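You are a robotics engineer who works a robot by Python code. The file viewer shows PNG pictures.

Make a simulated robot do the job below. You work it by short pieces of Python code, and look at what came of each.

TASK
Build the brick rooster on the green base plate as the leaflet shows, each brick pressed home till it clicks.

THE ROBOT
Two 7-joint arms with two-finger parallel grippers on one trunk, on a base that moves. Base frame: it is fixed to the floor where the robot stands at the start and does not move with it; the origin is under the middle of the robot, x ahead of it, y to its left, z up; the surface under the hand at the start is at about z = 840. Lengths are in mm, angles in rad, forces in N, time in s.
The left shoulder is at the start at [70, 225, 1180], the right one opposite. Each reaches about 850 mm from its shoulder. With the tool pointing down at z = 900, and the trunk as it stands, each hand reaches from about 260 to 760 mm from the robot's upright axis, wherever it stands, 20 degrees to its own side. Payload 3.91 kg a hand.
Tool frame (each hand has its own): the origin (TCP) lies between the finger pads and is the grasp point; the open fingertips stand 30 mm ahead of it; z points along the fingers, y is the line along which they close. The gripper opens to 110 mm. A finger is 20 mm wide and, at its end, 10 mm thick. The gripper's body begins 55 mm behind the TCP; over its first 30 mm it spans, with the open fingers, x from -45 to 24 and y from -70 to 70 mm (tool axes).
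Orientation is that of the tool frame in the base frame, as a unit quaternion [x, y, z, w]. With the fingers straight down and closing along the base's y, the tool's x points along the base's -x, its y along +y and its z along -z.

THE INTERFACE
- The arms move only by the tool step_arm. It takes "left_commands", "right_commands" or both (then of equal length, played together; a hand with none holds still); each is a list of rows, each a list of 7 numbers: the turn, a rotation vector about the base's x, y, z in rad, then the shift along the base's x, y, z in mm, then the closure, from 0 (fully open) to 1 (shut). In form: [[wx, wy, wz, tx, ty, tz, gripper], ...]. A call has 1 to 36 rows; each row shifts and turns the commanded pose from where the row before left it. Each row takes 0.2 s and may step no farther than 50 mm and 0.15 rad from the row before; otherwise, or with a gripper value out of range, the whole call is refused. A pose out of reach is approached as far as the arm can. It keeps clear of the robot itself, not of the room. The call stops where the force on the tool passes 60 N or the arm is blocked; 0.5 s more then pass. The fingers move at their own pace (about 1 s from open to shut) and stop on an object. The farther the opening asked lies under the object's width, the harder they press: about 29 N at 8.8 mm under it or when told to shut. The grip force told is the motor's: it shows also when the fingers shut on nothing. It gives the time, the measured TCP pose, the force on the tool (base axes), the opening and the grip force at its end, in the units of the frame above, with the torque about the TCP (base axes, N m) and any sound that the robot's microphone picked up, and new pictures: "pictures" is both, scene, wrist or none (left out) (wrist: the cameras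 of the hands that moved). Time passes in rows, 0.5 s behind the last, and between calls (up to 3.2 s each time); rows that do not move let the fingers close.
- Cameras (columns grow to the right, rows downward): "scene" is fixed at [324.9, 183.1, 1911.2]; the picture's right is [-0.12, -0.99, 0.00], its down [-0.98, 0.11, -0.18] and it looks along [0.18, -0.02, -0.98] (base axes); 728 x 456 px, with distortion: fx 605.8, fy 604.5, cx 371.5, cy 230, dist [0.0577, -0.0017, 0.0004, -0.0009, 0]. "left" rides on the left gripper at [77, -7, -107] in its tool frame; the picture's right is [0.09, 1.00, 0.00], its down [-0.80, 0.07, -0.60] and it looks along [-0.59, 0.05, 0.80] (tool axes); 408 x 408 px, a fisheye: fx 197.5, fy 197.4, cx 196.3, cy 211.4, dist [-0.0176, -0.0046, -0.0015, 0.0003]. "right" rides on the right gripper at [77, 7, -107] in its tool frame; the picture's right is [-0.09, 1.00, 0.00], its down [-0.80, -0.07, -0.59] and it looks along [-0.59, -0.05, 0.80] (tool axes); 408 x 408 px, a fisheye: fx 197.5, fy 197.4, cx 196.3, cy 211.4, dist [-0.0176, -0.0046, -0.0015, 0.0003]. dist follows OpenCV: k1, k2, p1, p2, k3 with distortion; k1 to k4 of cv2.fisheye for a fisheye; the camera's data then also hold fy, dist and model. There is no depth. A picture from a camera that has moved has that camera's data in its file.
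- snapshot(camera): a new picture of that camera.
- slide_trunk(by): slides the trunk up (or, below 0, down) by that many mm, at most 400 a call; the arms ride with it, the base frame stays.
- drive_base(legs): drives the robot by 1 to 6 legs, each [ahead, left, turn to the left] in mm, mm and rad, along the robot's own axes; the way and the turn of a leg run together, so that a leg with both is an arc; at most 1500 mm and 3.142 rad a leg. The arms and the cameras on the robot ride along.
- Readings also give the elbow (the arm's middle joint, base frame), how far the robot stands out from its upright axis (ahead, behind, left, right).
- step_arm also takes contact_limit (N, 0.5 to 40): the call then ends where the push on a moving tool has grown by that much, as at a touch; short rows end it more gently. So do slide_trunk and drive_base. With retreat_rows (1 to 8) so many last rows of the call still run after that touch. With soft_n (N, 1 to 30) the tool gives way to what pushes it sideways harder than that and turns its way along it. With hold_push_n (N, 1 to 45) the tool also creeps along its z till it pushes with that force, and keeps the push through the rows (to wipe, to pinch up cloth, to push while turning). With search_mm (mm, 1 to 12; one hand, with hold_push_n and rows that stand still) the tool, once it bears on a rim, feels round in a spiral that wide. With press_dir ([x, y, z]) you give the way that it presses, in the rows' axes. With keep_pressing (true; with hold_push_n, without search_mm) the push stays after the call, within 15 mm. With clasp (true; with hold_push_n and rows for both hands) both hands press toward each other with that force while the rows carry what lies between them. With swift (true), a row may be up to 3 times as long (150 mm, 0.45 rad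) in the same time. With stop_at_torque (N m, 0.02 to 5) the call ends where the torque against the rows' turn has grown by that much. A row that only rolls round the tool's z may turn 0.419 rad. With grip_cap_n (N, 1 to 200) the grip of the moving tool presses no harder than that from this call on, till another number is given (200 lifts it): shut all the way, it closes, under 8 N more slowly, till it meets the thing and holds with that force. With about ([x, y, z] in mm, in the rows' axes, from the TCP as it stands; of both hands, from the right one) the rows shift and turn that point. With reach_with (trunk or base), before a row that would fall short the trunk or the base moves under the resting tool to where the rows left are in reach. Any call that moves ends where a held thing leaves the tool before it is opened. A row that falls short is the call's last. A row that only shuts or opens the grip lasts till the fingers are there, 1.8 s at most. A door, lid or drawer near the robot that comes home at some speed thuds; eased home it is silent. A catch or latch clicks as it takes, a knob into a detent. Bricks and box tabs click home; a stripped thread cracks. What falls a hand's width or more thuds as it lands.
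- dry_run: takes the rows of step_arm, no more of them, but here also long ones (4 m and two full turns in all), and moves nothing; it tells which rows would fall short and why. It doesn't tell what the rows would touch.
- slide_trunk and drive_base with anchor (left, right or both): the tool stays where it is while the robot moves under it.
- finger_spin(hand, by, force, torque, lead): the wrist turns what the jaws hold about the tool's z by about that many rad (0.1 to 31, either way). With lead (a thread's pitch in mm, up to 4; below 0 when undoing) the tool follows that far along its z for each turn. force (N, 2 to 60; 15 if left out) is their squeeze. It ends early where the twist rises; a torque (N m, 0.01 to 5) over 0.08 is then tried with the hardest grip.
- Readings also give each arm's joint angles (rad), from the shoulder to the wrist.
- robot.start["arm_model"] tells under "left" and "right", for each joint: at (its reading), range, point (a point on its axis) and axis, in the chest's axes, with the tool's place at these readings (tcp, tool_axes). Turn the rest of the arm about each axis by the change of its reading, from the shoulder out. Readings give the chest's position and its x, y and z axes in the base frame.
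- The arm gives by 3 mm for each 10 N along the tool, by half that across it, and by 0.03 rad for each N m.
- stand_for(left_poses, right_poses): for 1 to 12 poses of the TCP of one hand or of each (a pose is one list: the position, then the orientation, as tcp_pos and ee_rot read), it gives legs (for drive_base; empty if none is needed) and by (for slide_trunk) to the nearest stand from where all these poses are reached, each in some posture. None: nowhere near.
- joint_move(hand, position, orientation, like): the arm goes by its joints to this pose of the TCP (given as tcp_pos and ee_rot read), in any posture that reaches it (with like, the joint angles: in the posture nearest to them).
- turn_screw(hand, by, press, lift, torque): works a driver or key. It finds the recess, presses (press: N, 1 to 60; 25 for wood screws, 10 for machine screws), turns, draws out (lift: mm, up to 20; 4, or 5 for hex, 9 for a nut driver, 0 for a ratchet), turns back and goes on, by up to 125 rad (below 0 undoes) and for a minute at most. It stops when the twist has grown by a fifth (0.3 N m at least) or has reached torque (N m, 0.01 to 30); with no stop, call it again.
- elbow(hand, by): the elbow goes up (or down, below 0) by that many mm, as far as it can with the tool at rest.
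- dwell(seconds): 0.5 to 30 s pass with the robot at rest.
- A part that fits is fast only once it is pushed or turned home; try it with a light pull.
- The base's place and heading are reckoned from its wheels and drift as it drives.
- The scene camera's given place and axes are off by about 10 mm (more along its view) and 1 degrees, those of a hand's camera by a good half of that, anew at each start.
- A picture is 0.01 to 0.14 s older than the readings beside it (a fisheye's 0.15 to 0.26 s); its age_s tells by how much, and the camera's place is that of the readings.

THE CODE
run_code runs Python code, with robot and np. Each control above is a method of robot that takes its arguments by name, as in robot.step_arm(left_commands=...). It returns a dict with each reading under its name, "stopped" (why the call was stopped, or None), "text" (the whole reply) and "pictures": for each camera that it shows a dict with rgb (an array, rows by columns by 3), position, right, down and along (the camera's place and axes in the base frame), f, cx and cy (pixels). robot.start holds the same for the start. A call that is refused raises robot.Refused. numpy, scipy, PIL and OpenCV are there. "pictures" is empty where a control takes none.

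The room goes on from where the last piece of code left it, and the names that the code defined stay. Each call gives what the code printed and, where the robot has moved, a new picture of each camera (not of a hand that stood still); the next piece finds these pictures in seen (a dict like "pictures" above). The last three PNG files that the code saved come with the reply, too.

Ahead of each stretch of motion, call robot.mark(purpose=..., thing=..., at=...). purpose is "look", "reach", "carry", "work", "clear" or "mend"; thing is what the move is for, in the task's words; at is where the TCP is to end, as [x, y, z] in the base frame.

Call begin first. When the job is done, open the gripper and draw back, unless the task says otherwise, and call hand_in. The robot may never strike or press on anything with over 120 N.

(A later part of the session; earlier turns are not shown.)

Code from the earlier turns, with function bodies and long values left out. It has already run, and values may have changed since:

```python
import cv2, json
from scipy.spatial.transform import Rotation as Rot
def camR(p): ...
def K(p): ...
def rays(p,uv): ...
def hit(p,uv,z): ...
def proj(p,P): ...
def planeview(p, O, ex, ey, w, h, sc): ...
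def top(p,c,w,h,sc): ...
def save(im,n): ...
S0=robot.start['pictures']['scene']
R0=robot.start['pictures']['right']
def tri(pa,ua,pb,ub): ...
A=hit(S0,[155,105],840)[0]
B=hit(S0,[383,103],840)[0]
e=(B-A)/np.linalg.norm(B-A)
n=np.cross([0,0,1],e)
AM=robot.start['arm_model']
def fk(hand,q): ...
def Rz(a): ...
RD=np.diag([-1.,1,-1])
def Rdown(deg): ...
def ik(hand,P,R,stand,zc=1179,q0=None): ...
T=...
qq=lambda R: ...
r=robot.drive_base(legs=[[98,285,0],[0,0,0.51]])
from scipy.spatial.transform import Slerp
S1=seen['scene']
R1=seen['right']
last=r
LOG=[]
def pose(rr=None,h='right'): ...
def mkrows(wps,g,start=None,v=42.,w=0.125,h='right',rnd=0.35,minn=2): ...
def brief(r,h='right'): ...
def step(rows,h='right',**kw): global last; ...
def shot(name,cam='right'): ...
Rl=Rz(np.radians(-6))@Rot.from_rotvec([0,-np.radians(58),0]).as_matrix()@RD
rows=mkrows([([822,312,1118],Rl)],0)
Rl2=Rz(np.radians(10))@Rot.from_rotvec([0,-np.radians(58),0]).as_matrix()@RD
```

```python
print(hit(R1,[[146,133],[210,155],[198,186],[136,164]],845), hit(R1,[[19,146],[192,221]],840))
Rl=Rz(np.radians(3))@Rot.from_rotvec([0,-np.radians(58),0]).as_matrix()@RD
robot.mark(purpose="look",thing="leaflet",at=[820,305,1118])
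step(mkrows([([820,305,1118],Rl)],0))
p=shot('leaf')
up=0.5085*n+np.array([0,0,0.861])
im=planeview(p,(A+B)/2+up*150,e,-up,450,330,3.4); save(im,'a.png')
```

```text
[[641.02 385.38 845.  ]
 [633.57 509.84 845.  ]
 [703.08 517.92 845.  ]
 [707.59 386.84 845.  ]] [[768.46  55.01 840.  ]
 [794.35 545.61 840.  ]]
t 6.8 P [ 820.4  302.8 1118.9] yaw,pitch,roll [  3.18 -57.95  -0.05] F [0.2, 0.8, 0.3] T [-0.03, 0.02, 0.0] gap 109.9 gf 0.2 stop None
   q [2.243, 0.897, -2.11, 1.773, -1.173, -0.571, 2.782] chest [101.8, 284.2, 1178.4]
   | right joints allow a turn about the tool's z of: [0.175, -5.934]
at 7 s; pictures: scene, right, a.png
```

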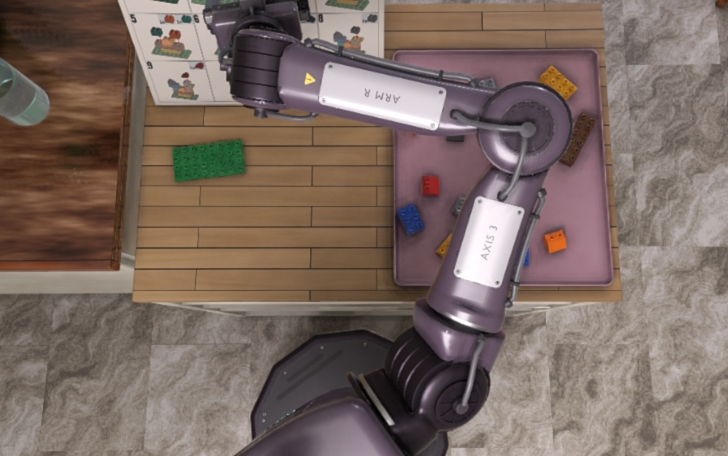

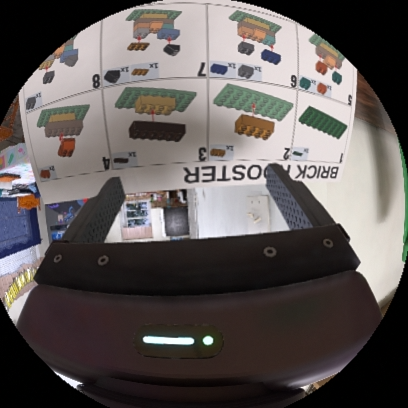

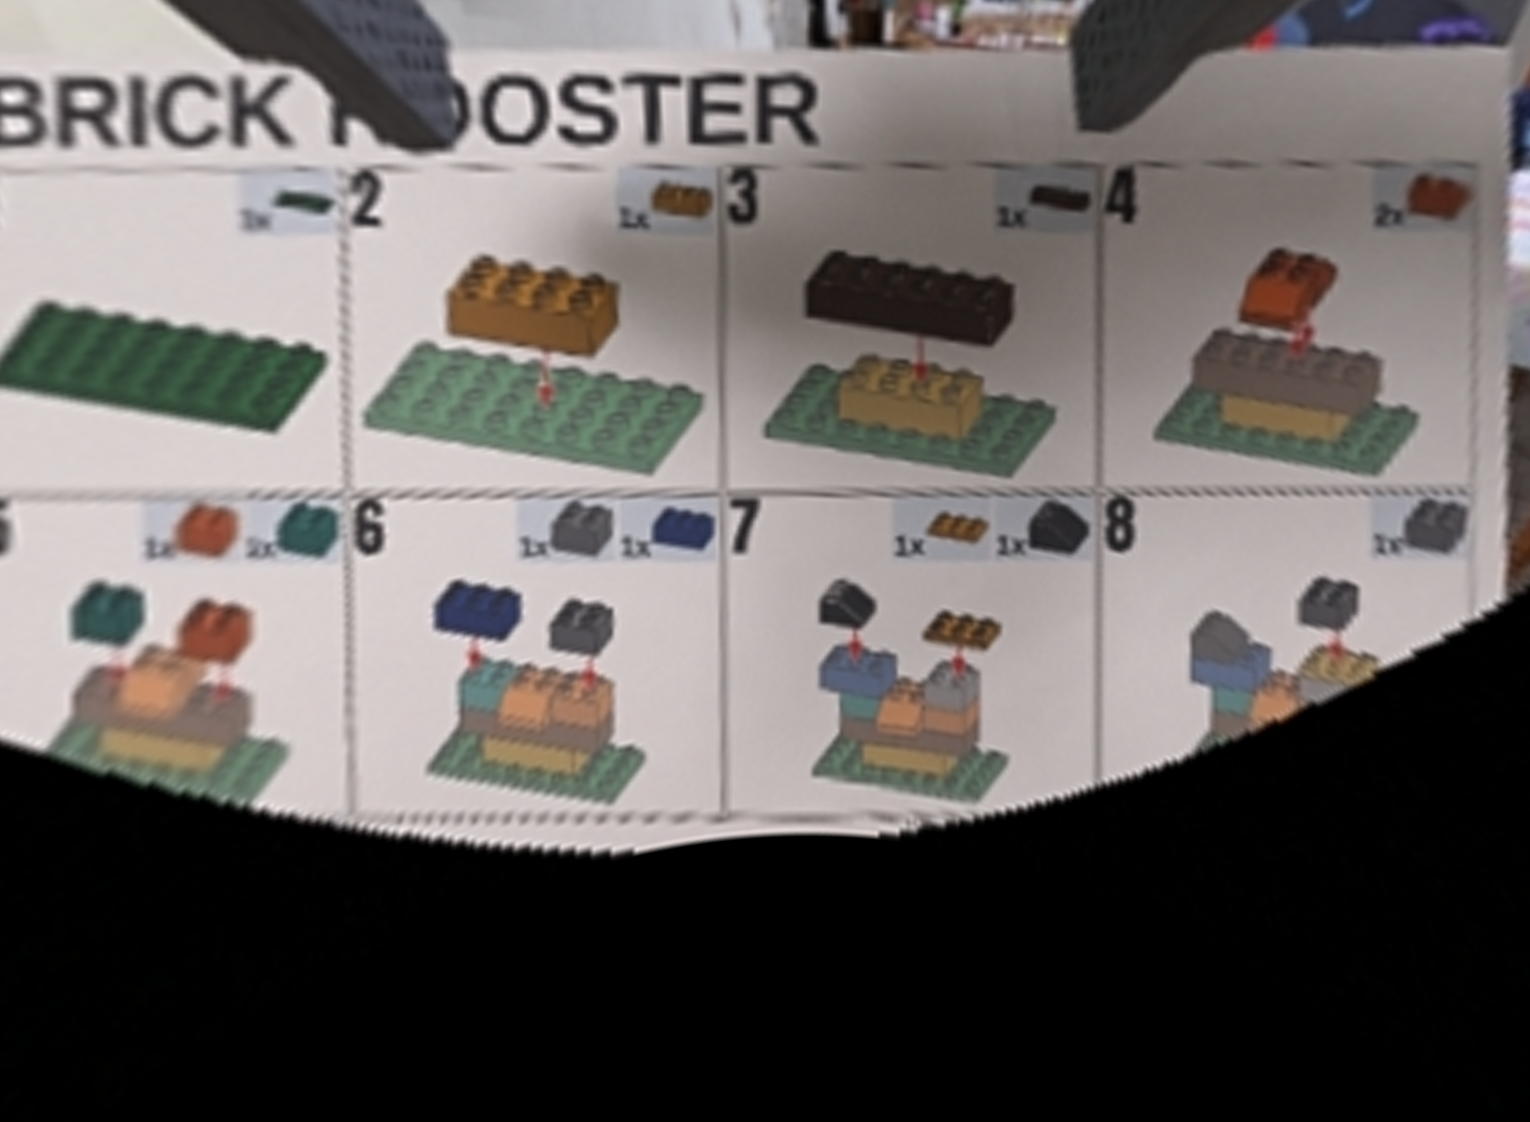

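```python
O=(A+B)/2
save(planeview(p,O+up*190+e*125,e,-up,220,210,6),'a.png')
save(planeview(S0,O+up*58,e,-up,430,125,3.6),'b.png')
save(planeview(p,O+up*190-e*125,e,-up,240,210,6),'c.png')
```

```text
at 7 s; pictures: a.png, b.png, c.png
```

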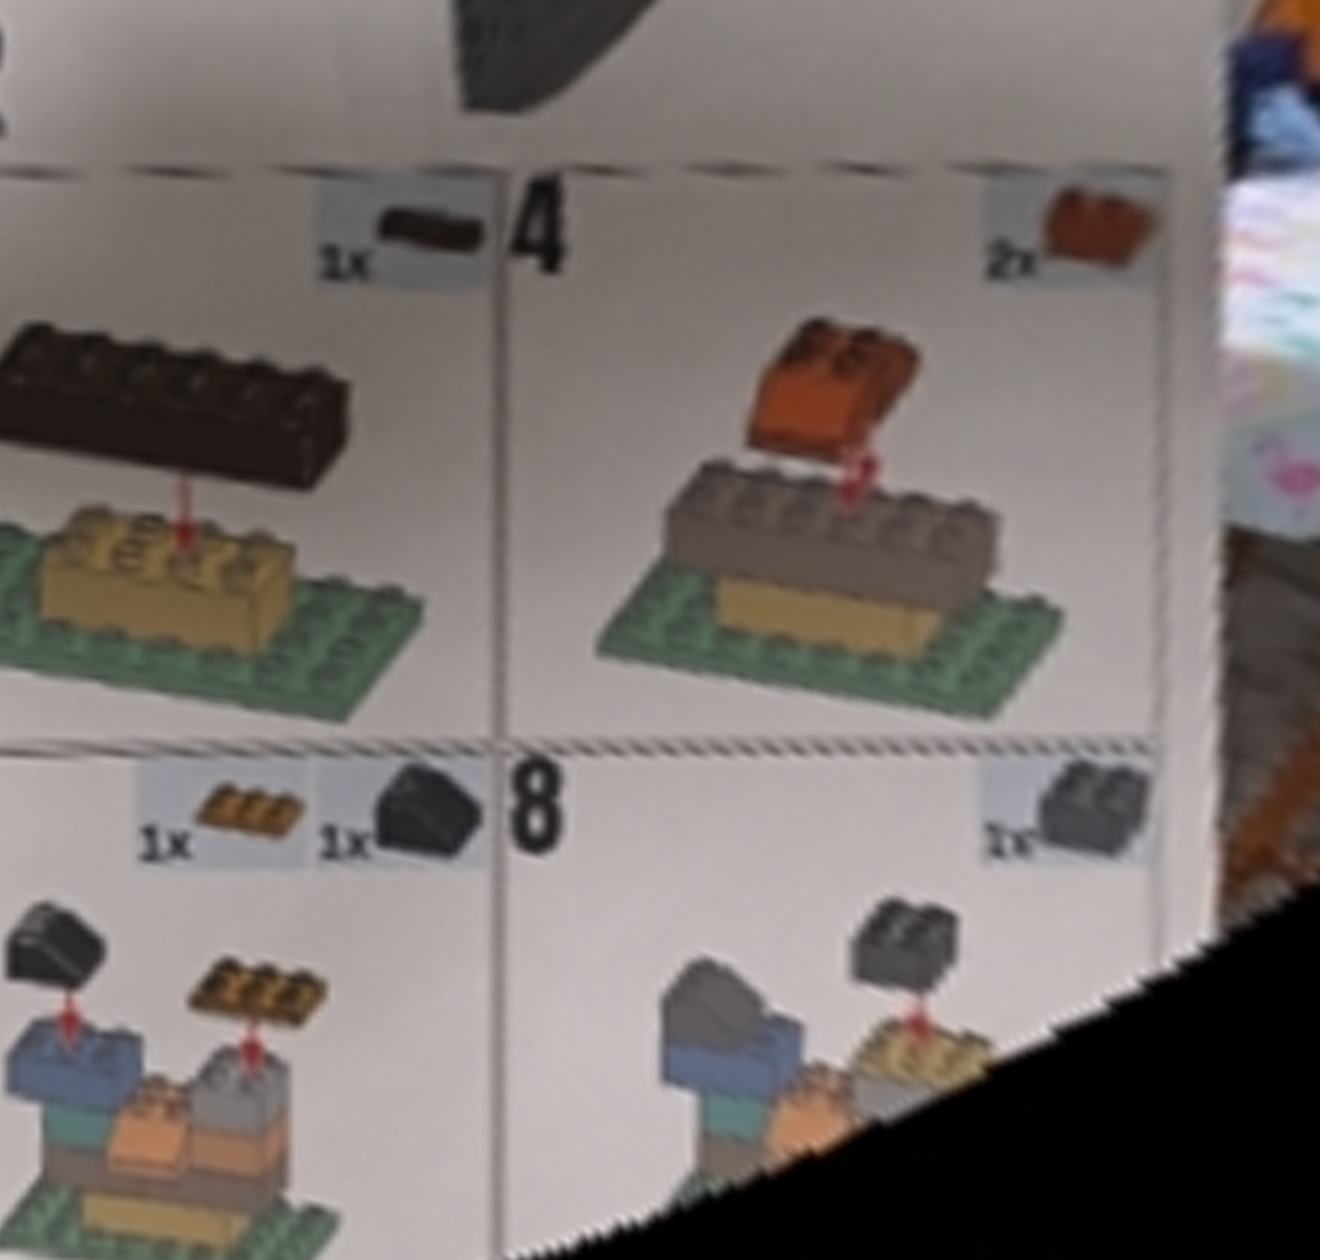

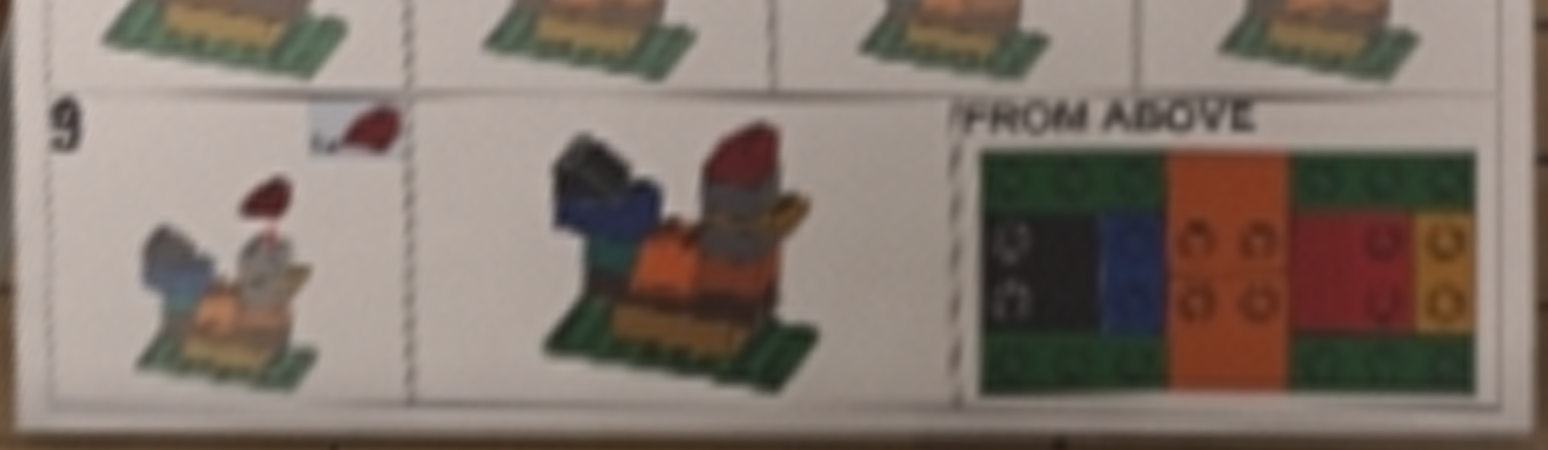

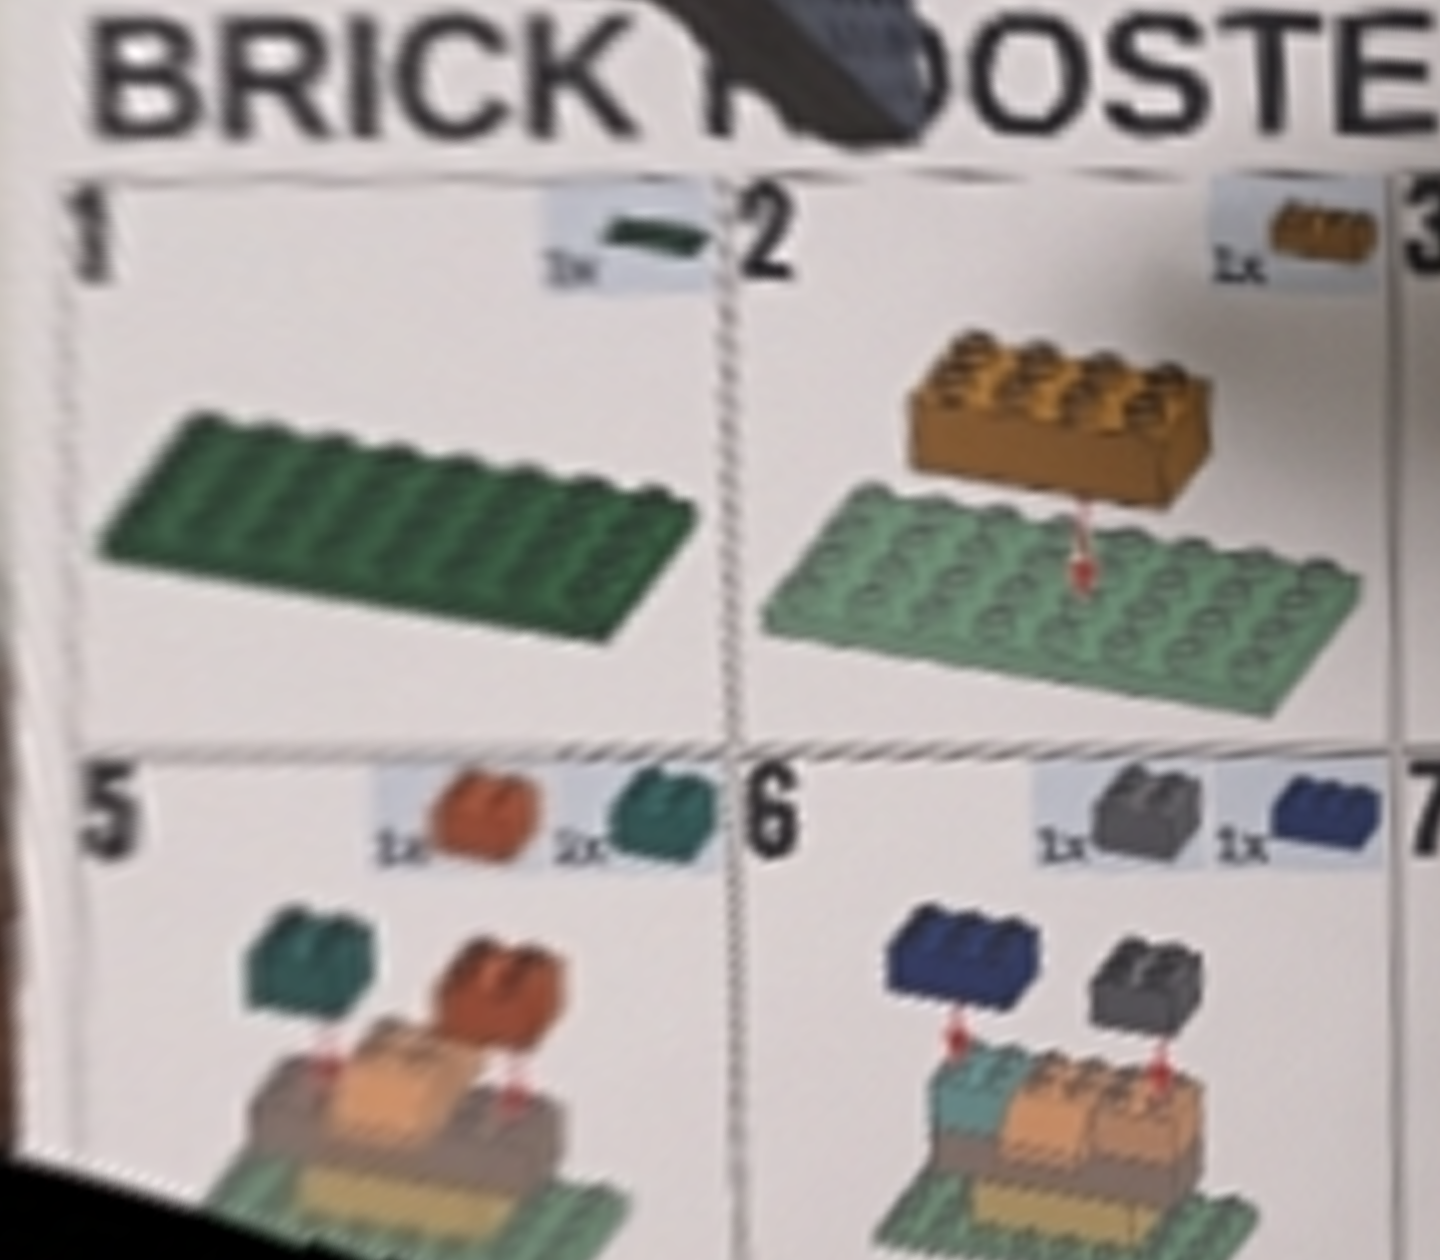

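```python
rows=mkrows([([720,-130,1030],Rdown(41))],(0,0.45,1.0)); print(len(rows),robot.dry_run(right_commands=rows)['text'])
robot.mark(purpose="reach",thing="yellow 2x4 brick",at=[757,-214,880])
step(rows)
pA=shot('trayA')
save(top(pA,[610,-80,860],480,520,2.4),'a.png')
save(top(S1,[610,-80,860],480,520,2.4),'b.png')
```

```text
12 right hand would fall short: row 7, 8, 9, 10, 11, 12 (row 7: joint 3, 5 at its end (1 is at the shoulder); short by 37.0 mm and 0.087 rad; another posture of the arm reaches the last pose; with reach_with the robot looks for a place from which the rows are in reach)
t 10.1 P [ 771.    77.7 1071.8] yaw,pitch,roll [ 25.25 -27.78  -5.37] F [0.1, 0.6, -0.5] T [-0.01, -0.04, -0.01] gap 80.9 gf 0.1 stop None
   q [2.899, 1.504, -2.539, 1.742, -1.468, -0.101, 1.854] chest [100.4, 282.4, 1183.5]
   | right hand out of reach, approached as far as the arm can: row 7 (row 7: joint 3, 5 at its end (1 is at the shoulder); short by 34.0 mm and 0.087 rad)
   | right joints allow a turn about the tool's z of: [1.047, 0.0]
at 10 s; pictures: scene, right, a.png, b.png
```

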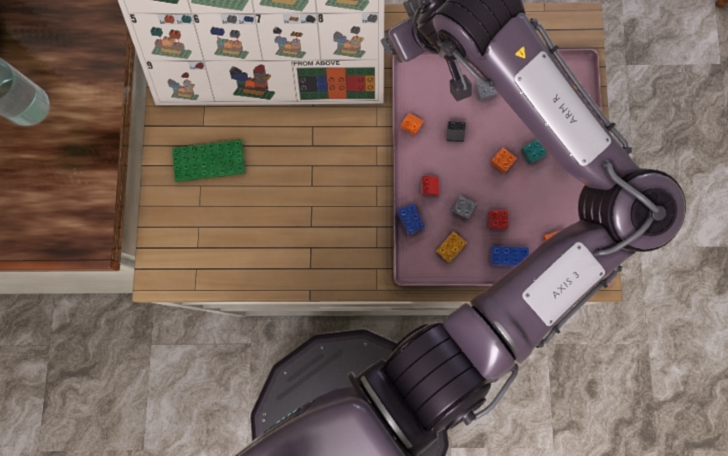

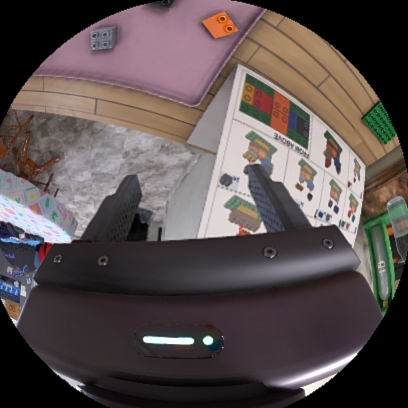

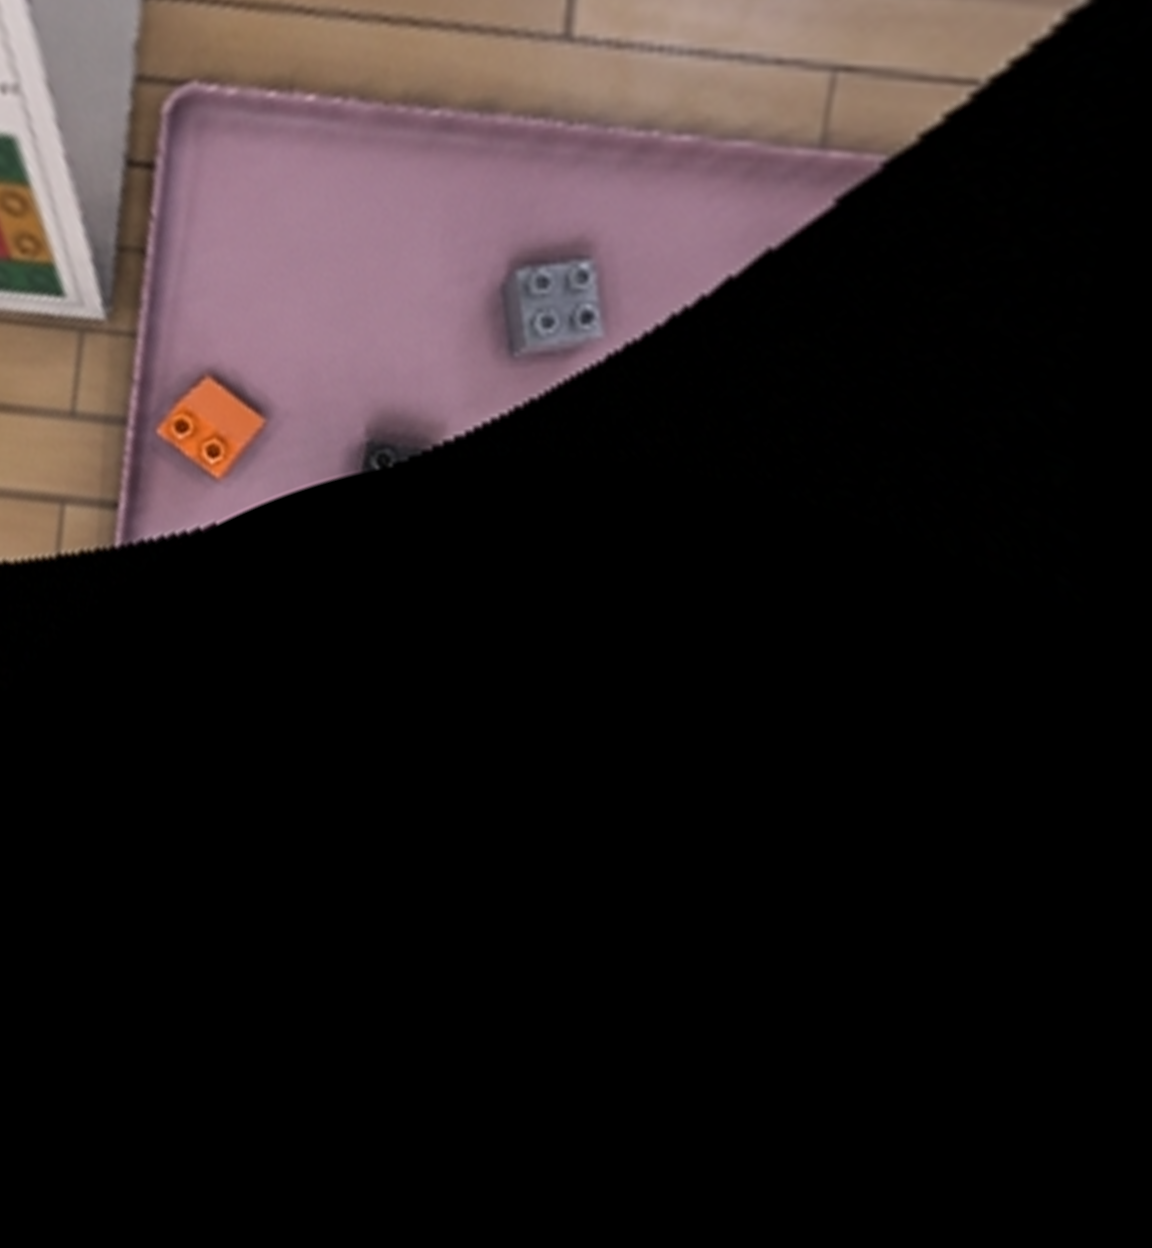

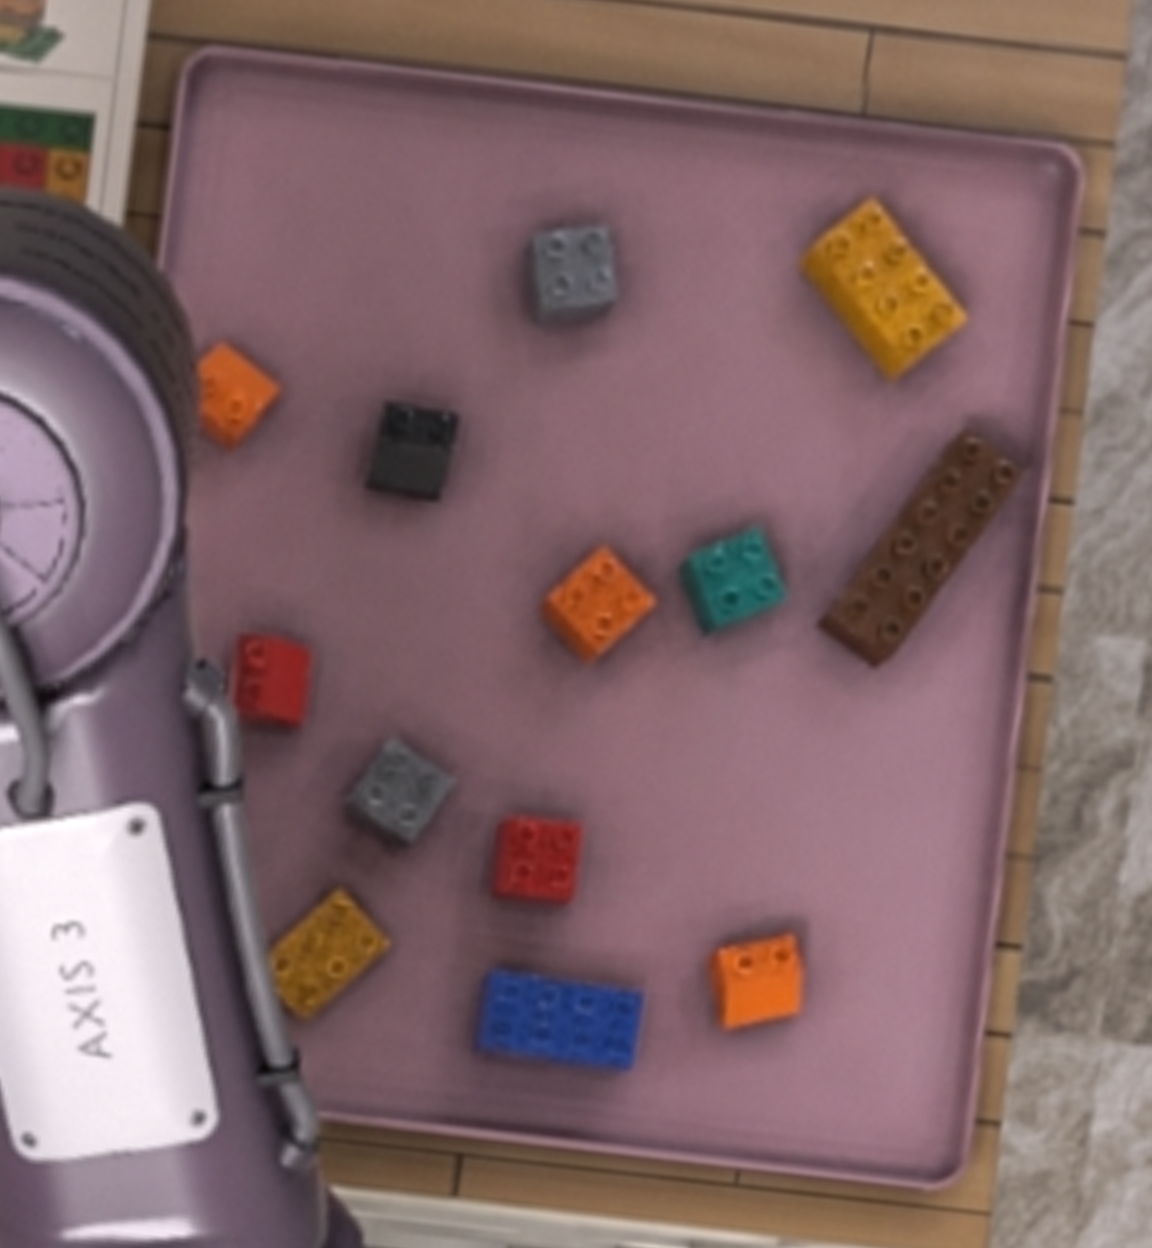

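```python
from scipy.optimize import minimize
import time
_m=AM['right']; _P=np.array(_m['point']); _A=np.array(_m['axis']); _A/=np.linalg.norm(_A,axis=1)[:,None]; _at=np.array(_m['at']); RG=np.array(_m['range'])
_Kx=[np.array([[0,-a[2],a[1]],[a[2],0,-a[0]],[-a[1],a[0],0]]) for a in _A]
_tR=np.array(_m['tool_axes']).T; _u,_s,_v=np.linalg.svd(_tR); _tR=_u@_v
def fkj(q):
    R=np.eye(3); t=np.zeros(3); pts=np.zeros((7,3)); ax=np.zeros((7,3))
    for i in range(7):
        pts[i]=R@_P[i]+t; ax[i]=R@_A[i]; d=q[i]-_at[i]
        Ri=np.eye(3)+np.sin(d)*_Kx[i]+(1-np.cos(d))*_Kx[i]@_Kx[i]
        t=t+R@(_P[i]-Ri@_P[i]); R=R@Ri
    p=R@np.array(_m['tcp'])+t
    return p,R@_tR,np.r_[np.cross(ax,p-pts).T,200*ax.T],pts
def curve(P,R,stand,zc,q0):
    Rb=Rz(np.radians(stand[2])); Pc=Rb.T@(np.array(P)-[stand[0],stand[1],zc])-[4,0,0]; Rc=Rb.T@R
    def solve(q,n=40):
        for i in range(n):
            p,r,J,_=fkj(q); er=np.r_[Pc-p,200*cv2.Rodrigues(Rc@r.T)[0].ravel()]
            if np.linalg.norm(er)<.3: return q,J
            dq=J.T@np.linalg.solve(J@J.T+100*np.eye(6),er); q=q+dq*min(1,.4/np.abs(dq).max())
        return None,None
    q,J=solve(np.array(q0,float),120)
    if q is None: return np.zeros((0,7))
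    out=[q]
    for sg in (1,-1):
        qq_,JJ=q,J; prev=None
        for k in range(45):
            nv=np.linalg.svd(JJ)[2][-1]
            nv=nv*(sg if prev is None else np.sign(nv@prev)); prev=nv
            qq_,JJ=solve(qq_+0.12*nv)
            if qq_ is None: break
            out.append(qq_)
    return np.array(out)
def wrap(a): return (a+np.pi)%(2*np.pi)-np.pi
def fams(P,R,stand,zc=1180):
    Q=curve(P,R,stand,zc,[1.9,0.9,-2.1,1.4,-1.2,.3,1])
    if not len(Q): return (-9,None),(-9,None)
    Q2=Q.copy(); Q2[:,0]-=np.pi; Q2[:,1]=np.pi-Q2[:,1]; Q2[:,2]+=np.pi
    Q=np.r_[Q,Q2]; mid=RG.mean(1); Q=mid+wrap(Q-mid)
    mg=np.minimum(Q-RG[:,0],RG[:,1]-Q)[:,:6].min(1); res=[]
    for sel in (Q[:,1]<np.pi/2,Q[:,1]>=np.pi/2):
        i=np.argmax(np.where(sel,mg,-9)); res.append((mg[i],Q[i]))
    return res
T2={'plL':[682,485,900],'plR':[682,400,900],'plHi':[682,400,1030],'mid':[620,200,1020],'yel':[745,-212,880],'yelH':[745,-212,950],'brown':[630,-222,880],'osl':[448,-155,880],'oslH':[448,-155,970],'blue':[525,90,880],'blueH':[525,90,1000],'ypl':[458,25,880],'yplH':[458,25,980],'gray':[745,-78,880],'osl2':[692,70,880]}
print(list(T2))
for st,zc in [((97.5,283.8,30),1180),((97.5,283.8,38),1180),((97.5,283.8,45),1180),((97.5,283.8,45),1240),((97.5,283.8,55),1220),((97.5,283.8,22),1180)]:
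    o=[fams(P,Rdown(90),st,zc) for P in T2.values()]
    print(st,zc);print('  A',np.array([a[0][0] for a in o]));print('  B',np.array([a[1][0] for a in o]))
```

```text
['plL', 'plR', 'plHi', 'mid', 'yel', 'yelH', 'brown', 'osl', 'oslH', 'blue', 'blueH', 'ypl', 'yplH', 'gray', 'osl2']
(97.5, 283.8, 30) 1180
  A [ 0.31  0.31  0.24  0.06  0.42  0.52  0.64  0.4   0.34  0.13  0.04  0.01 -0.08  0.47  0.38]
  B [-0.36 -0.12 -0.1   0.29  0.44  0.52  0.55  0.09 -0.01  0.16  0.08  0.02 -0.08  0.55  0.49]
(97.5, 283.8, 38) 1180
  A [ 0.31  0.28  0.2   0.18  0.56  0.49  0.62  0.44  0.38  0.11  0.02  0.   -0.1   0.51  0.4 ]
  B [-0.15  0.04  0.08  0.3   0.69  0.56  0.47  0.22  0.1   0.11  0.02  0.   -0.1   0.58  0.52]
(97.5, 283.8, 45) 1180
  A [ 0.29  0.24  0.12  0.19  0.56  0.29  0.53  0.49  0.44  0.09 -0.    0.02 -0.08  0.65  0.58]
  B [ 0.    0.21  0.18  0.29  0.69  0.56  0.5   0.38  0.25  0.09 -0.   -0.04 -0.21  0.56  0.5 ]
(97.5, 283.8, 45) 1240
  A [ 0.33  0.32  0.19  0.25  0.59  0.53  0.62  0.57  0.46  0.19  0.02  0.13 -0.04  0.52  0.5 ]
  B [-0.07  0.1   0.24  0.28  0.82  0.67  0.61  0.51  0.33  0.19  0.02  0.09 -0.2   0.69  0.64]
(97.5, 283.8, 55) 1220
  A [0.29 0.24 0.25 0.22 0.14 0.18 0.34 0.39 0.28 0.16 0.01 0.14 0.01 0.64 0.63]
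  B [ 0.17  0.39  0.34  0.22  0.36  0.18  0.37  0.42  0.23  0.12 -0.12  0.12 -0.01  0.52  0.44]
(97.5, 283.8, 22) 1180
  A [ 0.27  0.32  0.26  0.17  0.34  0.39  0.46  0.38  0.32  0.09  0.07  0.04 -0.06  0.41  0.27]
  B [-0.7  -0.31 -0.33  0.21  0.18  0.35  0.57  0.29  0.15  0.23  0.16  0.06 -0.03  0.29  0.31]
at 10 s; pictures: none, as the robot has not moved
```

```python
for st,zc in [((97.5,283.8,30),1180),((97.5,283.8,30),1260)]:
    print(st,zc)
    for k,P in T2.items():
        a=fams(P,Rdown(90),st,zc); print('  %-6s'%k,round(a[0][0],2),a[0][1],round(a[1][0],2),a[1][1])
Q=curve([720,-130,1030],Rdown(41),(97.5,283.8,30),1180,[1.9,0.9,-2.1,1.4,-1.2,.3,1])
print(Q[:46:3]);print(Q[46::3])
```

```text
(97.5, 283.8, 30) 1180
  plL    0.31 [ 1.85  0.15 -2.25  1.07 -1.12  0.54  1.47] -0.36 [-1.5   2.93  1.32  0.93 -1.43  0.2   1.24]
  plR    0.31 [ 1.93  0.44 -2.25  1.4  -1.11  0.41  1.46] -0.12 [-1.25  2.68  0.96  1.38 -1.17  0.37  1.43]
  plHi   0.24 [ 2.23  0.38 -2.32  1.4  -1.22  0.67  1.43] -0.1 [-1.12  2.66  1.18  1.31 -1.52  0.43  1.29]
  mid    0.06 [ 2.63 -0.34  2.46  2.1   0.74  0.66  2.08] 0.29 [-0.33  2.28  0.32  2.06 -1.15  0.54  1.36]
  yel    0.42 [1.9  0.91 2.13 0.82 1.04 0.69 1.81] 0.44 [-0.71  2.02 -0.44  1.   -0.55  0.86  0.52]
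  yelH   0.52 [2.2  0.85 2.03 0.94 0.95 0.86 1.69] 0.52 [-0.52  2.04 -0.39  0.94 -0.95  0.86  0.22]
  brown  0.64 [2.21 0.77 1.92 1.44 0.79 0.54 1.32] 0.55 [ 0.32  2.01 -1.13  1.43 -0.85  0.52  0.25]
  osl    0.4 [2.02 0.58 1.7  2.11 1.05 0.13 0.97] 0.09 [ 0.61  2.47 -1.59  2.15 -0.62  0.25  0.32]
  oslH   0.34 [2.19 0.43 1.43 2.17 1.13 0.38 0.94] -0.01 [ 1.22  2.58 -1.36  2.14 -1.43  0.25  0.13]
  blue   0.13 [ 2.11 -0.27  2.19  2.38  0.89  0.06  1.69] 0.16 [ 0.83  1.8  -1.08  2.35 -1.3  -0.05  1.11]
  blueH  0.04 [ 2.68 -0.34  2.17  2.47  0.67  0.55  1.59] 0.08 [ 0.55  2.12 -0.44  2.44 -1.32  0.42  1.18]
  ypl    0.01 [ 1.61 -0.18  1.77  2.5   1.42 -0.13  1.36] 0.02 [ 1.53  2.19 -1.72  2.5  -1.44 -0.13  0.82]
  yplH   -0.08 [ 1.79 -0.24  1.37  2.6   1.51  0.33  1.28] -0.08 [ 1.22  2.28 -1.05  2.6  -1.5   0.33  0.91]
  gray   0.47 [1.96 0.47 2.1  1.31 0.95 0.51 1.82] 0.55 [-0.55  2.02 -0.18  1.33 -0.89  0.54  0.56]
  osl2   0.38 [2.03 0.01 2.18 1.76 0.89 0.35 1.92] 0.49 [-0.53  2.08  0.    1.75 -0.93  0.33  0.95]
(97.5, 283.8, 30) 1260
  plL    0.35 [ 1.63  0.14 -2.17  0.93 -1.12  0.39  1.39] -0.42 [-1.57  2.98  1.12  0.88 -1.21  0.28  1.3 ]
  plR    0.38 [ 1.7   0.44 -2.16  1.29 -1.09  0.26  1.4 ] -0.21 [-1.33  2.77  0.77  1.33 -0.91  0.38  1.52]
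  plHi   0.27 [ 2.06  0.42 -2.29  1.42 -1.13  0.51  1.47] -0.09 [-1.21  2.65  1.06  1.37 -1.31  0.38  1.38]
  mid    0.13 [ 2.35  1.13 -2.44  2.02 -1.32  0.22  1.31] 0.36 [-0.58  2.17  0.39  2.05 -1.1   0.32  1.37]
  yel    0.38 [ 1.43  1.28 -2.19  0.57 -1.07  0.58 -0.02] 0.01 [-1.14  2.   -0.27  0.9  -0.2   0.84  0.79]
  yelH   0.41 [1.87 0.92 2.16 0.81 1.02 0.68 1.8 ] 0.4 [-0.75  2.01 -0.39  0.98 -0.56  0.84  0.51]
  brown  0.47 [1.74 0.81 2.07 1.26 0.99 0.3  1.53] 0.73 [ 0.28  1.84 -1.2   1.33 -0.73  0.45  0.28]
  osl    0.51 [ 1.91  0.72  1.98  2.    0.89 -0.01  1.  ] 0.36 [ 0.18  2.21 -1.59  2.05 -0.17  0.15  0.49]
  oslH   0.39 [2.06 0.56 1.67 2.13 1.04 0.16 0.95] 0.07 [ 0.8   2.5  -1.59  2.15 -0.82  0.23  0.26]
  blue   0.19 [ 1.93 -0.12  2.38  2.25  0.75 -0.13  1.75] 0.3 [ 1.33  1.68 -1.82  2.21 -1.16 -0.26  0.99]
  blueH  0.08 [ 2.26 -0.3   2.14  2.43  0.88  0.21  1.66] 0.11 [ 0.68  1.89 -0.8   2.4  -1.33  0.1   1.15]
  ypl    0.18 [ 1.46 -0.16  2.03  2.33  1.29 -0.4   1.52] 0.18 [ 1.68  2.15 -2.16  2.34 -1.25 -0.38  0.67]
  yplH   -0.02 [ 1.68 -0.19  1.71  2.53  1.41 -0.03  1.33] -0.02 [ 1.49  2.2  -1.6   2.53 -1.48 -0.05  0.85]
  gray   0.41 [1.65 0.48 2.12 1.14 1.06 0.3  1.98] 0.24 [-0.92  2.08 -0.14  1.27 -0.52  0.57  0.78]
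  osl2   0.41 [1.74 0.   2.16 1.62 0.98 0.14 2.05] 0.3 [-0.85  2.2  -0.02  1.68 -0.58  0.31  1.09]
[[ 2.38  1.49 -2.03  0.99 -1.91 -0.14  0.89]
 [ 2.61  1.48 -2.3   1.01 -1.88 -0.1   0.89]
 [ 2.83  1.45 -2.57  1.03 -1.85 -0.03  0.89]
 [ 3.01  1.4  -2.85  1.06 -1.79  0.07  0.89]
 [ 3.1   1.31 -3.11  1.11 -1.68  0.24  0.91]
 [ 3.1   1.18 -3.31  1.18 -1.53  0.44  0.97]
 [ 3.06  1.05 -3.48  1.25 -1.34  0.62  1.06]
 [ 3.01  0.93 -3.62  1.32 -1.12  0.77  1.19]
 [ 2.96  0.82 -3.74  1.38 -0.88  0.87  1.35]
 [ 2.9   0.72 -3.85  1.43 -0.61  0.94  1.52]
 [ 2.84  0.64 -3.95  1.46 -0.34  0.97  1.7 ]
 [ 2.77  0.58 -4.04  1.48 -0.06  0.99  1.88]
 [ 2.68  0.53 -4.14  1.47  0.22  0.98  2.06]
 [ 2.58  0.5  -4.23  1.45  0.5   0.95  2.24]
 [ 2.47  0.48 -4.32  1.4   0.77  0.9   2.41]
 [ 2.35  0.47 -4.42  1.35  1.02  0.81  2.58]]
[[ 2.3   1.49 -1.94  0.99 -1.91 -0.16  0.89]
 [ 2.07  1.5  -1.67  0.98 -1.93 -0.19  0.9 ]
 [ 1.83  1.49 -1.4   0.97 -1.95 -0.23  0.9 ]
 [ 1.6   1.49 -1.13  0.95 -1.97 -0.27  0.9 ]
 [ 1.38  1.47 -0.85  0.94 -2.   -0.32  0.91]
 [ 1.18  1.44 -0.57  0.91 -2.05 -0.4   0.92]
 [ 1.06  1.37 -0.3   0.85 -2.13 -0.55  0.96]
 [ 1.07  1.28 -0.11  0.76 -2.27 -0.76  1.04]
 [ 1.17  1.2  -0.01  0.63 -2.43 -0.97  1.17]
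 [ 1.31  1.14  0.01  0.48 -2.6  -1.14  1.32]
 [ 1.48  1.1  -0.03  0.3  -2.74 -1.29  1.47]
 [ 1.66  1.09 -0.14  0.08 -2.78 -1.43  1.5 ]
 [ 1.84  1.09 -0.25 -0.11 -2.66 -1.55  1.36]
 [ 1.99  1.09 -0.32 -0.27 -2.49 -1.68  1.18]
 [ 2.13  1.11 -0.32 -0.42 -2.32 -1.83  1.01]]
at 10 s; pictures: none, as the robot has not moved
```

```python
def famA(P,R,stand,zc):
    Q=curve(P,R,stand,zc,[1.2,0.9,-1.6,1.4,-1.2,.1,1])
    if not len(Q): return -9,None
    Q2=Q.copy(); Q2[:,0]-=np.pi; Q2[:,1]=np.pi-Q2[:,1]; Q2[:,2]+=np.pi
    Q=np.r_[Q,Q2]; mid=RG.mean(1); Q=mid+wrap(Q-mid)
    mg=np.minimum(Q-RG[:,0],RG[:,1]-Q)[:,:6].min(1)
    sel=(Q[:,1]<1.5)&(Q[:,2]<0.3)&(Q[:,4]<0.3)
    m=np.where(sel,mg,-9); i=np.argmax(m); return m[i],Q[i]
for zc in (1300,1345,1390):
    print(zc)
    for k,P in T2.items():
        a=famA(P,Rdown(90),(97.5,283.8,30),zc); print('  %-6s'%k,round(a[0],2),a[1])
```

```text
1300
  plL    0.37 [ 1.53  0.11 -2.15  0.83 -1.09  0.35  1.34]
  plR    0.4 [ 1.59  0.42 -2.12  1.21 -1.06  0.2   1.36]
  plHi   0.32 [ 1.95  0.44 -2.25  1.4  -1.13  0.42  1.46]
  mid    0.19 [ 2.19  1.15 -2.37  2.   -1.27  0.12  1.29]
  yel    0.42 [ 1.2   1.2  -2.1   0.46 -0.95  0.67  0.05]
  yelH   0.28 [ 1.58  1.32 -2.21  0.59 -1.19  0.51 -0.1 ]
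  brown  -9.0 [ 1.05  1.72 -1.8   1.2  -0.88  0.32  0.11]
  osl    -9.0 [ 0.93  2.16 -1.98  1.95 -0.57  0.02  0.24]
  oslH   -9.0 [ 1.07  2.42 -1.75  2.08 -0.95  0.08  0.18]
  blue   0.29 [-0.79  1.37  0.27  2.11 -1.18 -0.39  0.88]
  blueH  -9.0 [ 1.32  1.77 -1.5   2.34 -1.41 -0.09  1.09]
  ypl    -9.0 [ 0.94  1.89 -1.81  2.27 -0.77 -0.34  0.73]
  yplH   -9.0 [ 1.18  2.15 -1.6   2.48 -1.18 -0.15  0.82]
  gray   0.45 [ 1.47  1.33 -2.09  1.05 -1.02  0.27  0.33]
  osl2   0.43 [ 1.58  1.31 -2.13  1.53 -1.03  0.03  0.75]
1345
  plL    0.4 [ 0.8   0.   -0.23  0.68 -1.03 -1.38  0.13]
  plR    0.43 [ 1.46  0.39 -2.08  1.09 -1.03  0.15  1.29]
  plHi   0.36 [ 1.83  0.44 -2.21  1.36 -1.1   0.34  1.44]
  mid    0.25 [ 1.95  1.17 -2.25  1.95 -1.22  0.02  1.26]
  yel    0.33 [ 1.04  1.11 -2.23  0.38 -0.65  0.83  0.32]
  yelH   0.43 [ 1.33  1.25 -2.13  0.52 -1.04  0.61 -0.01]
  brown  0.4 [-0.73  1.32  0.26  1.   -1.07  0.09 -0.15]
  osl    -9.0 [ 0.86  1.99 -2.06  1.85 -0.4   0.01  0.31]
  oslH   -9.0 [ 1.    2.31 -1.87  2.02 -0.76  0.05  0.2 ]
  blue   0.5 [-0.26  1.46 -0.44  2.01 -0.95 -0.38  0.85]
  blueH  -9.0 [ 1.21  1.73 -1.59  2.28 -1.26 -0.19  1.04]
  ypl    -9.0 [ 0.85  1.76 -1.86  2.15 -0.61 -0.37  0.71]
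  yplH   -9.0 [ 1.06  2.05 -1.71  2.39 -0.98 -0.26  0.78]
  gray   0.54 [ 1.23  1.25 -1.94  0.93 -0.92  0.3   0.33]
  osl2   0.52 [ 1.34  1.25 -1.98  1.43 -0.94  0.01  0.72]
1390
  plL    0.32 [ 1.27 -0.08 -2.25  0.39 -0.99  0.44  1.23]
  plR    0.5 [ 0.54  0.1  -0.08  0.95 -0.97 -1.42 -0.06]
  plHi   0.39 [ 1.7   0.44 -2.17  1.29 -1.08  0.26  1.4 ]
  mid    0.34 [ 1.79  1.14 -2.22  1.89 -1.12 -0.05  1.23]
  yel    -9 None
  yelH   0.39 [ 1.13  1.16 -2.15  0.43 -0.83  0.74  0.15]
  brown  0.89 [ 0.55  1.47 -1.6   0.98 -0.58  0.42  0.26]
  osl    -9.0 [ 0.77  1.81 -2.13  1.73 -0.23  0.01  0.39]
  oslH   -9.0 [ 0.93  2.16 -1.98  1.95 -0.57  0.02  0.24]
  blue   0.63 [ 0.17  1.39 -0.99  1.89 -0.83 -0.4   0.79]
  blueH  -9.0 [ 1.12  1.66 -1.66  2.19 -1.1  -0.27  0.99]
  ypl    0.09 [-1.06  1.03  0.3   1.99 -0.88 -0.55  0.37]
  yplH   -9.0 [ 0.96  1.92 -1.79  2.29 -0.8  -0.32  0.74]
  gray   0.63 [ 1.05  1.13 -1.88  0.77 -0.83  0.35  0.34]
  osl2   0.62 [ 1.18  1.16 -1.92  1.31 -0.85  0.03  0.7 ]
at 10 s; pictures: none, as the robot has not moved
```

```python
def longrows(wps,start=None,g=0.45):
    P0,Ra=start or pose(); rows=[]
    for P,R in wps:
        rows.append([float(x) for x in np.r_[Rot.from_matrix(R@Ra.T).as_rotvec(),np.array(P)-P0,g]]); P0=np.array(P,float);Ra=R
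    return rows
for dz in (130,150):
    Z=np.array([0,0,dz]); P0,Ra=pose()
    def W(x,y,z,yaw): return (np.array([x,y,z])-Z,Rdown(yaw))
    pre=[(P0-Z,Ra),W(720,-130,1000,41)]
    tests={'yel,brown':[W(745,-212,940,41),W(745,-212,880,41),W(745,-212,940,41),W(675,440,940,90),W(675,440,880,90),W(675,440,950,90),W(630,-222,950,143),W(630,-222,880,143),W(630,-222,950,143),W(675,440,960,90),W(675,440,900,90)],
     'osl':[W(675,440,960,90),W(448,-155,950,10),W(448,-155,880,10),W(448,-155,950,10),W(655,440,960,0),W(655,440,920,0),W(655,440,960,0),W(692,70,950,140),W(692,70,880,140),W(692,70,950,140),W(690,440,960,180),W(690,440,920,180)],
     'blue,ypl':[W(675,440,980,90),W(525,90,960,105),W(525,90,880,105),W(525,90,960,105),W(675,480,990,90),W(675,480,940,90),W(675,480,1000,90),W(458,25,950,130),W(458,25,875,130),W(458,25,950,130),W(675,400,1020,90),W(675,400,960,90)]}
    for k,v in tests.items():
        try: print(dz,k,robot.dry_run(right_commands=longrows(pre+v))['text'])
        except Exception as ex: print(dz,k,ex)
```

```text
130 yel,brown every row is in reach
130 osl every row is in reach
130 blue,ypl every row is in reach
150 yel,brown every row is in reach
150 osl every row is in reach
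150 blue,ypl every row is in reach
at 10 s; pictures: scene
```

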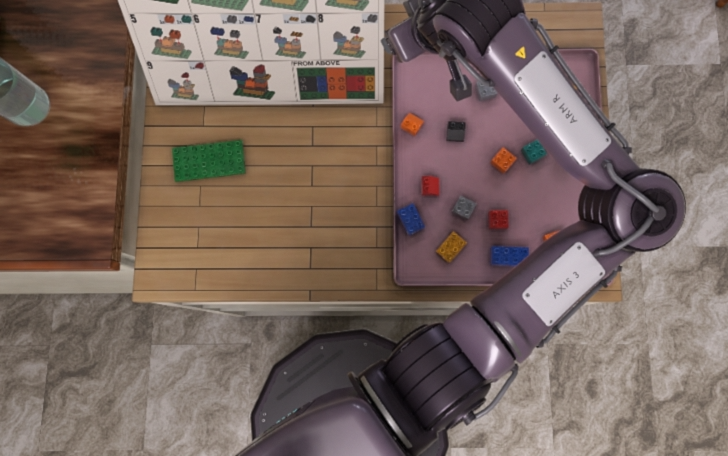

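```python
def go(wps,g,check=True,h='right',v=42.,w=0.125,start=None,**kw):
    rows=mkrows(wps,g,h=h,v=v,w=w,start=start)
    if check:
        t=robot.dry_run(**{h+'_commands':rows})['text']
        if 'every row is in reach' not in t: raise RuntimeError(t)
    return step(rows,h=h,**kw)
robot.mark(purpose="reach",thing="yellow 2x4 brick",at=[750,-212,880])
last=robot.slide_trunk(by=130,anchor='right'); brief(last)
go([([715,-150,1000],Rdown(41))],0.45)
pB=shot('trayB')
save(top(pB,[610,-80,860],480,520,2.4),'a.png')
```

```text
t 12.7 P [ 770.8   77.5 1070.2] yaw,pitch,roll [ 25.25 -27.78  -5.37] F [0.4, -0.3, 0.2] T [0.01, -0.03, -0.03] gap 80.9 gf 0.1 stop None
   q [2.583, 1.66, -2.524, 1.791, -1.182, -0.264, 1.77] chest [101.8, 283.5, 1308.1]
t 14.4 P [ 714.9 -151.1  999.3] yaw,pitch,roll [41.11 -0.04  0.11] F [-0.9, 0.5, 0.1] T [0.02, -0.05, 0.02] gap 61.0 gf 0.1 stop None
   q [2.03, 1.609, -2.171, 1.107, -1.435, 0.051, 0.883] chest [100.0, 281.8, 1311.3]
   | right joints allow a turn about the tool's z of: [2.094, -3.84]
at 14 s; pictures: scene, right, left, a.png
```

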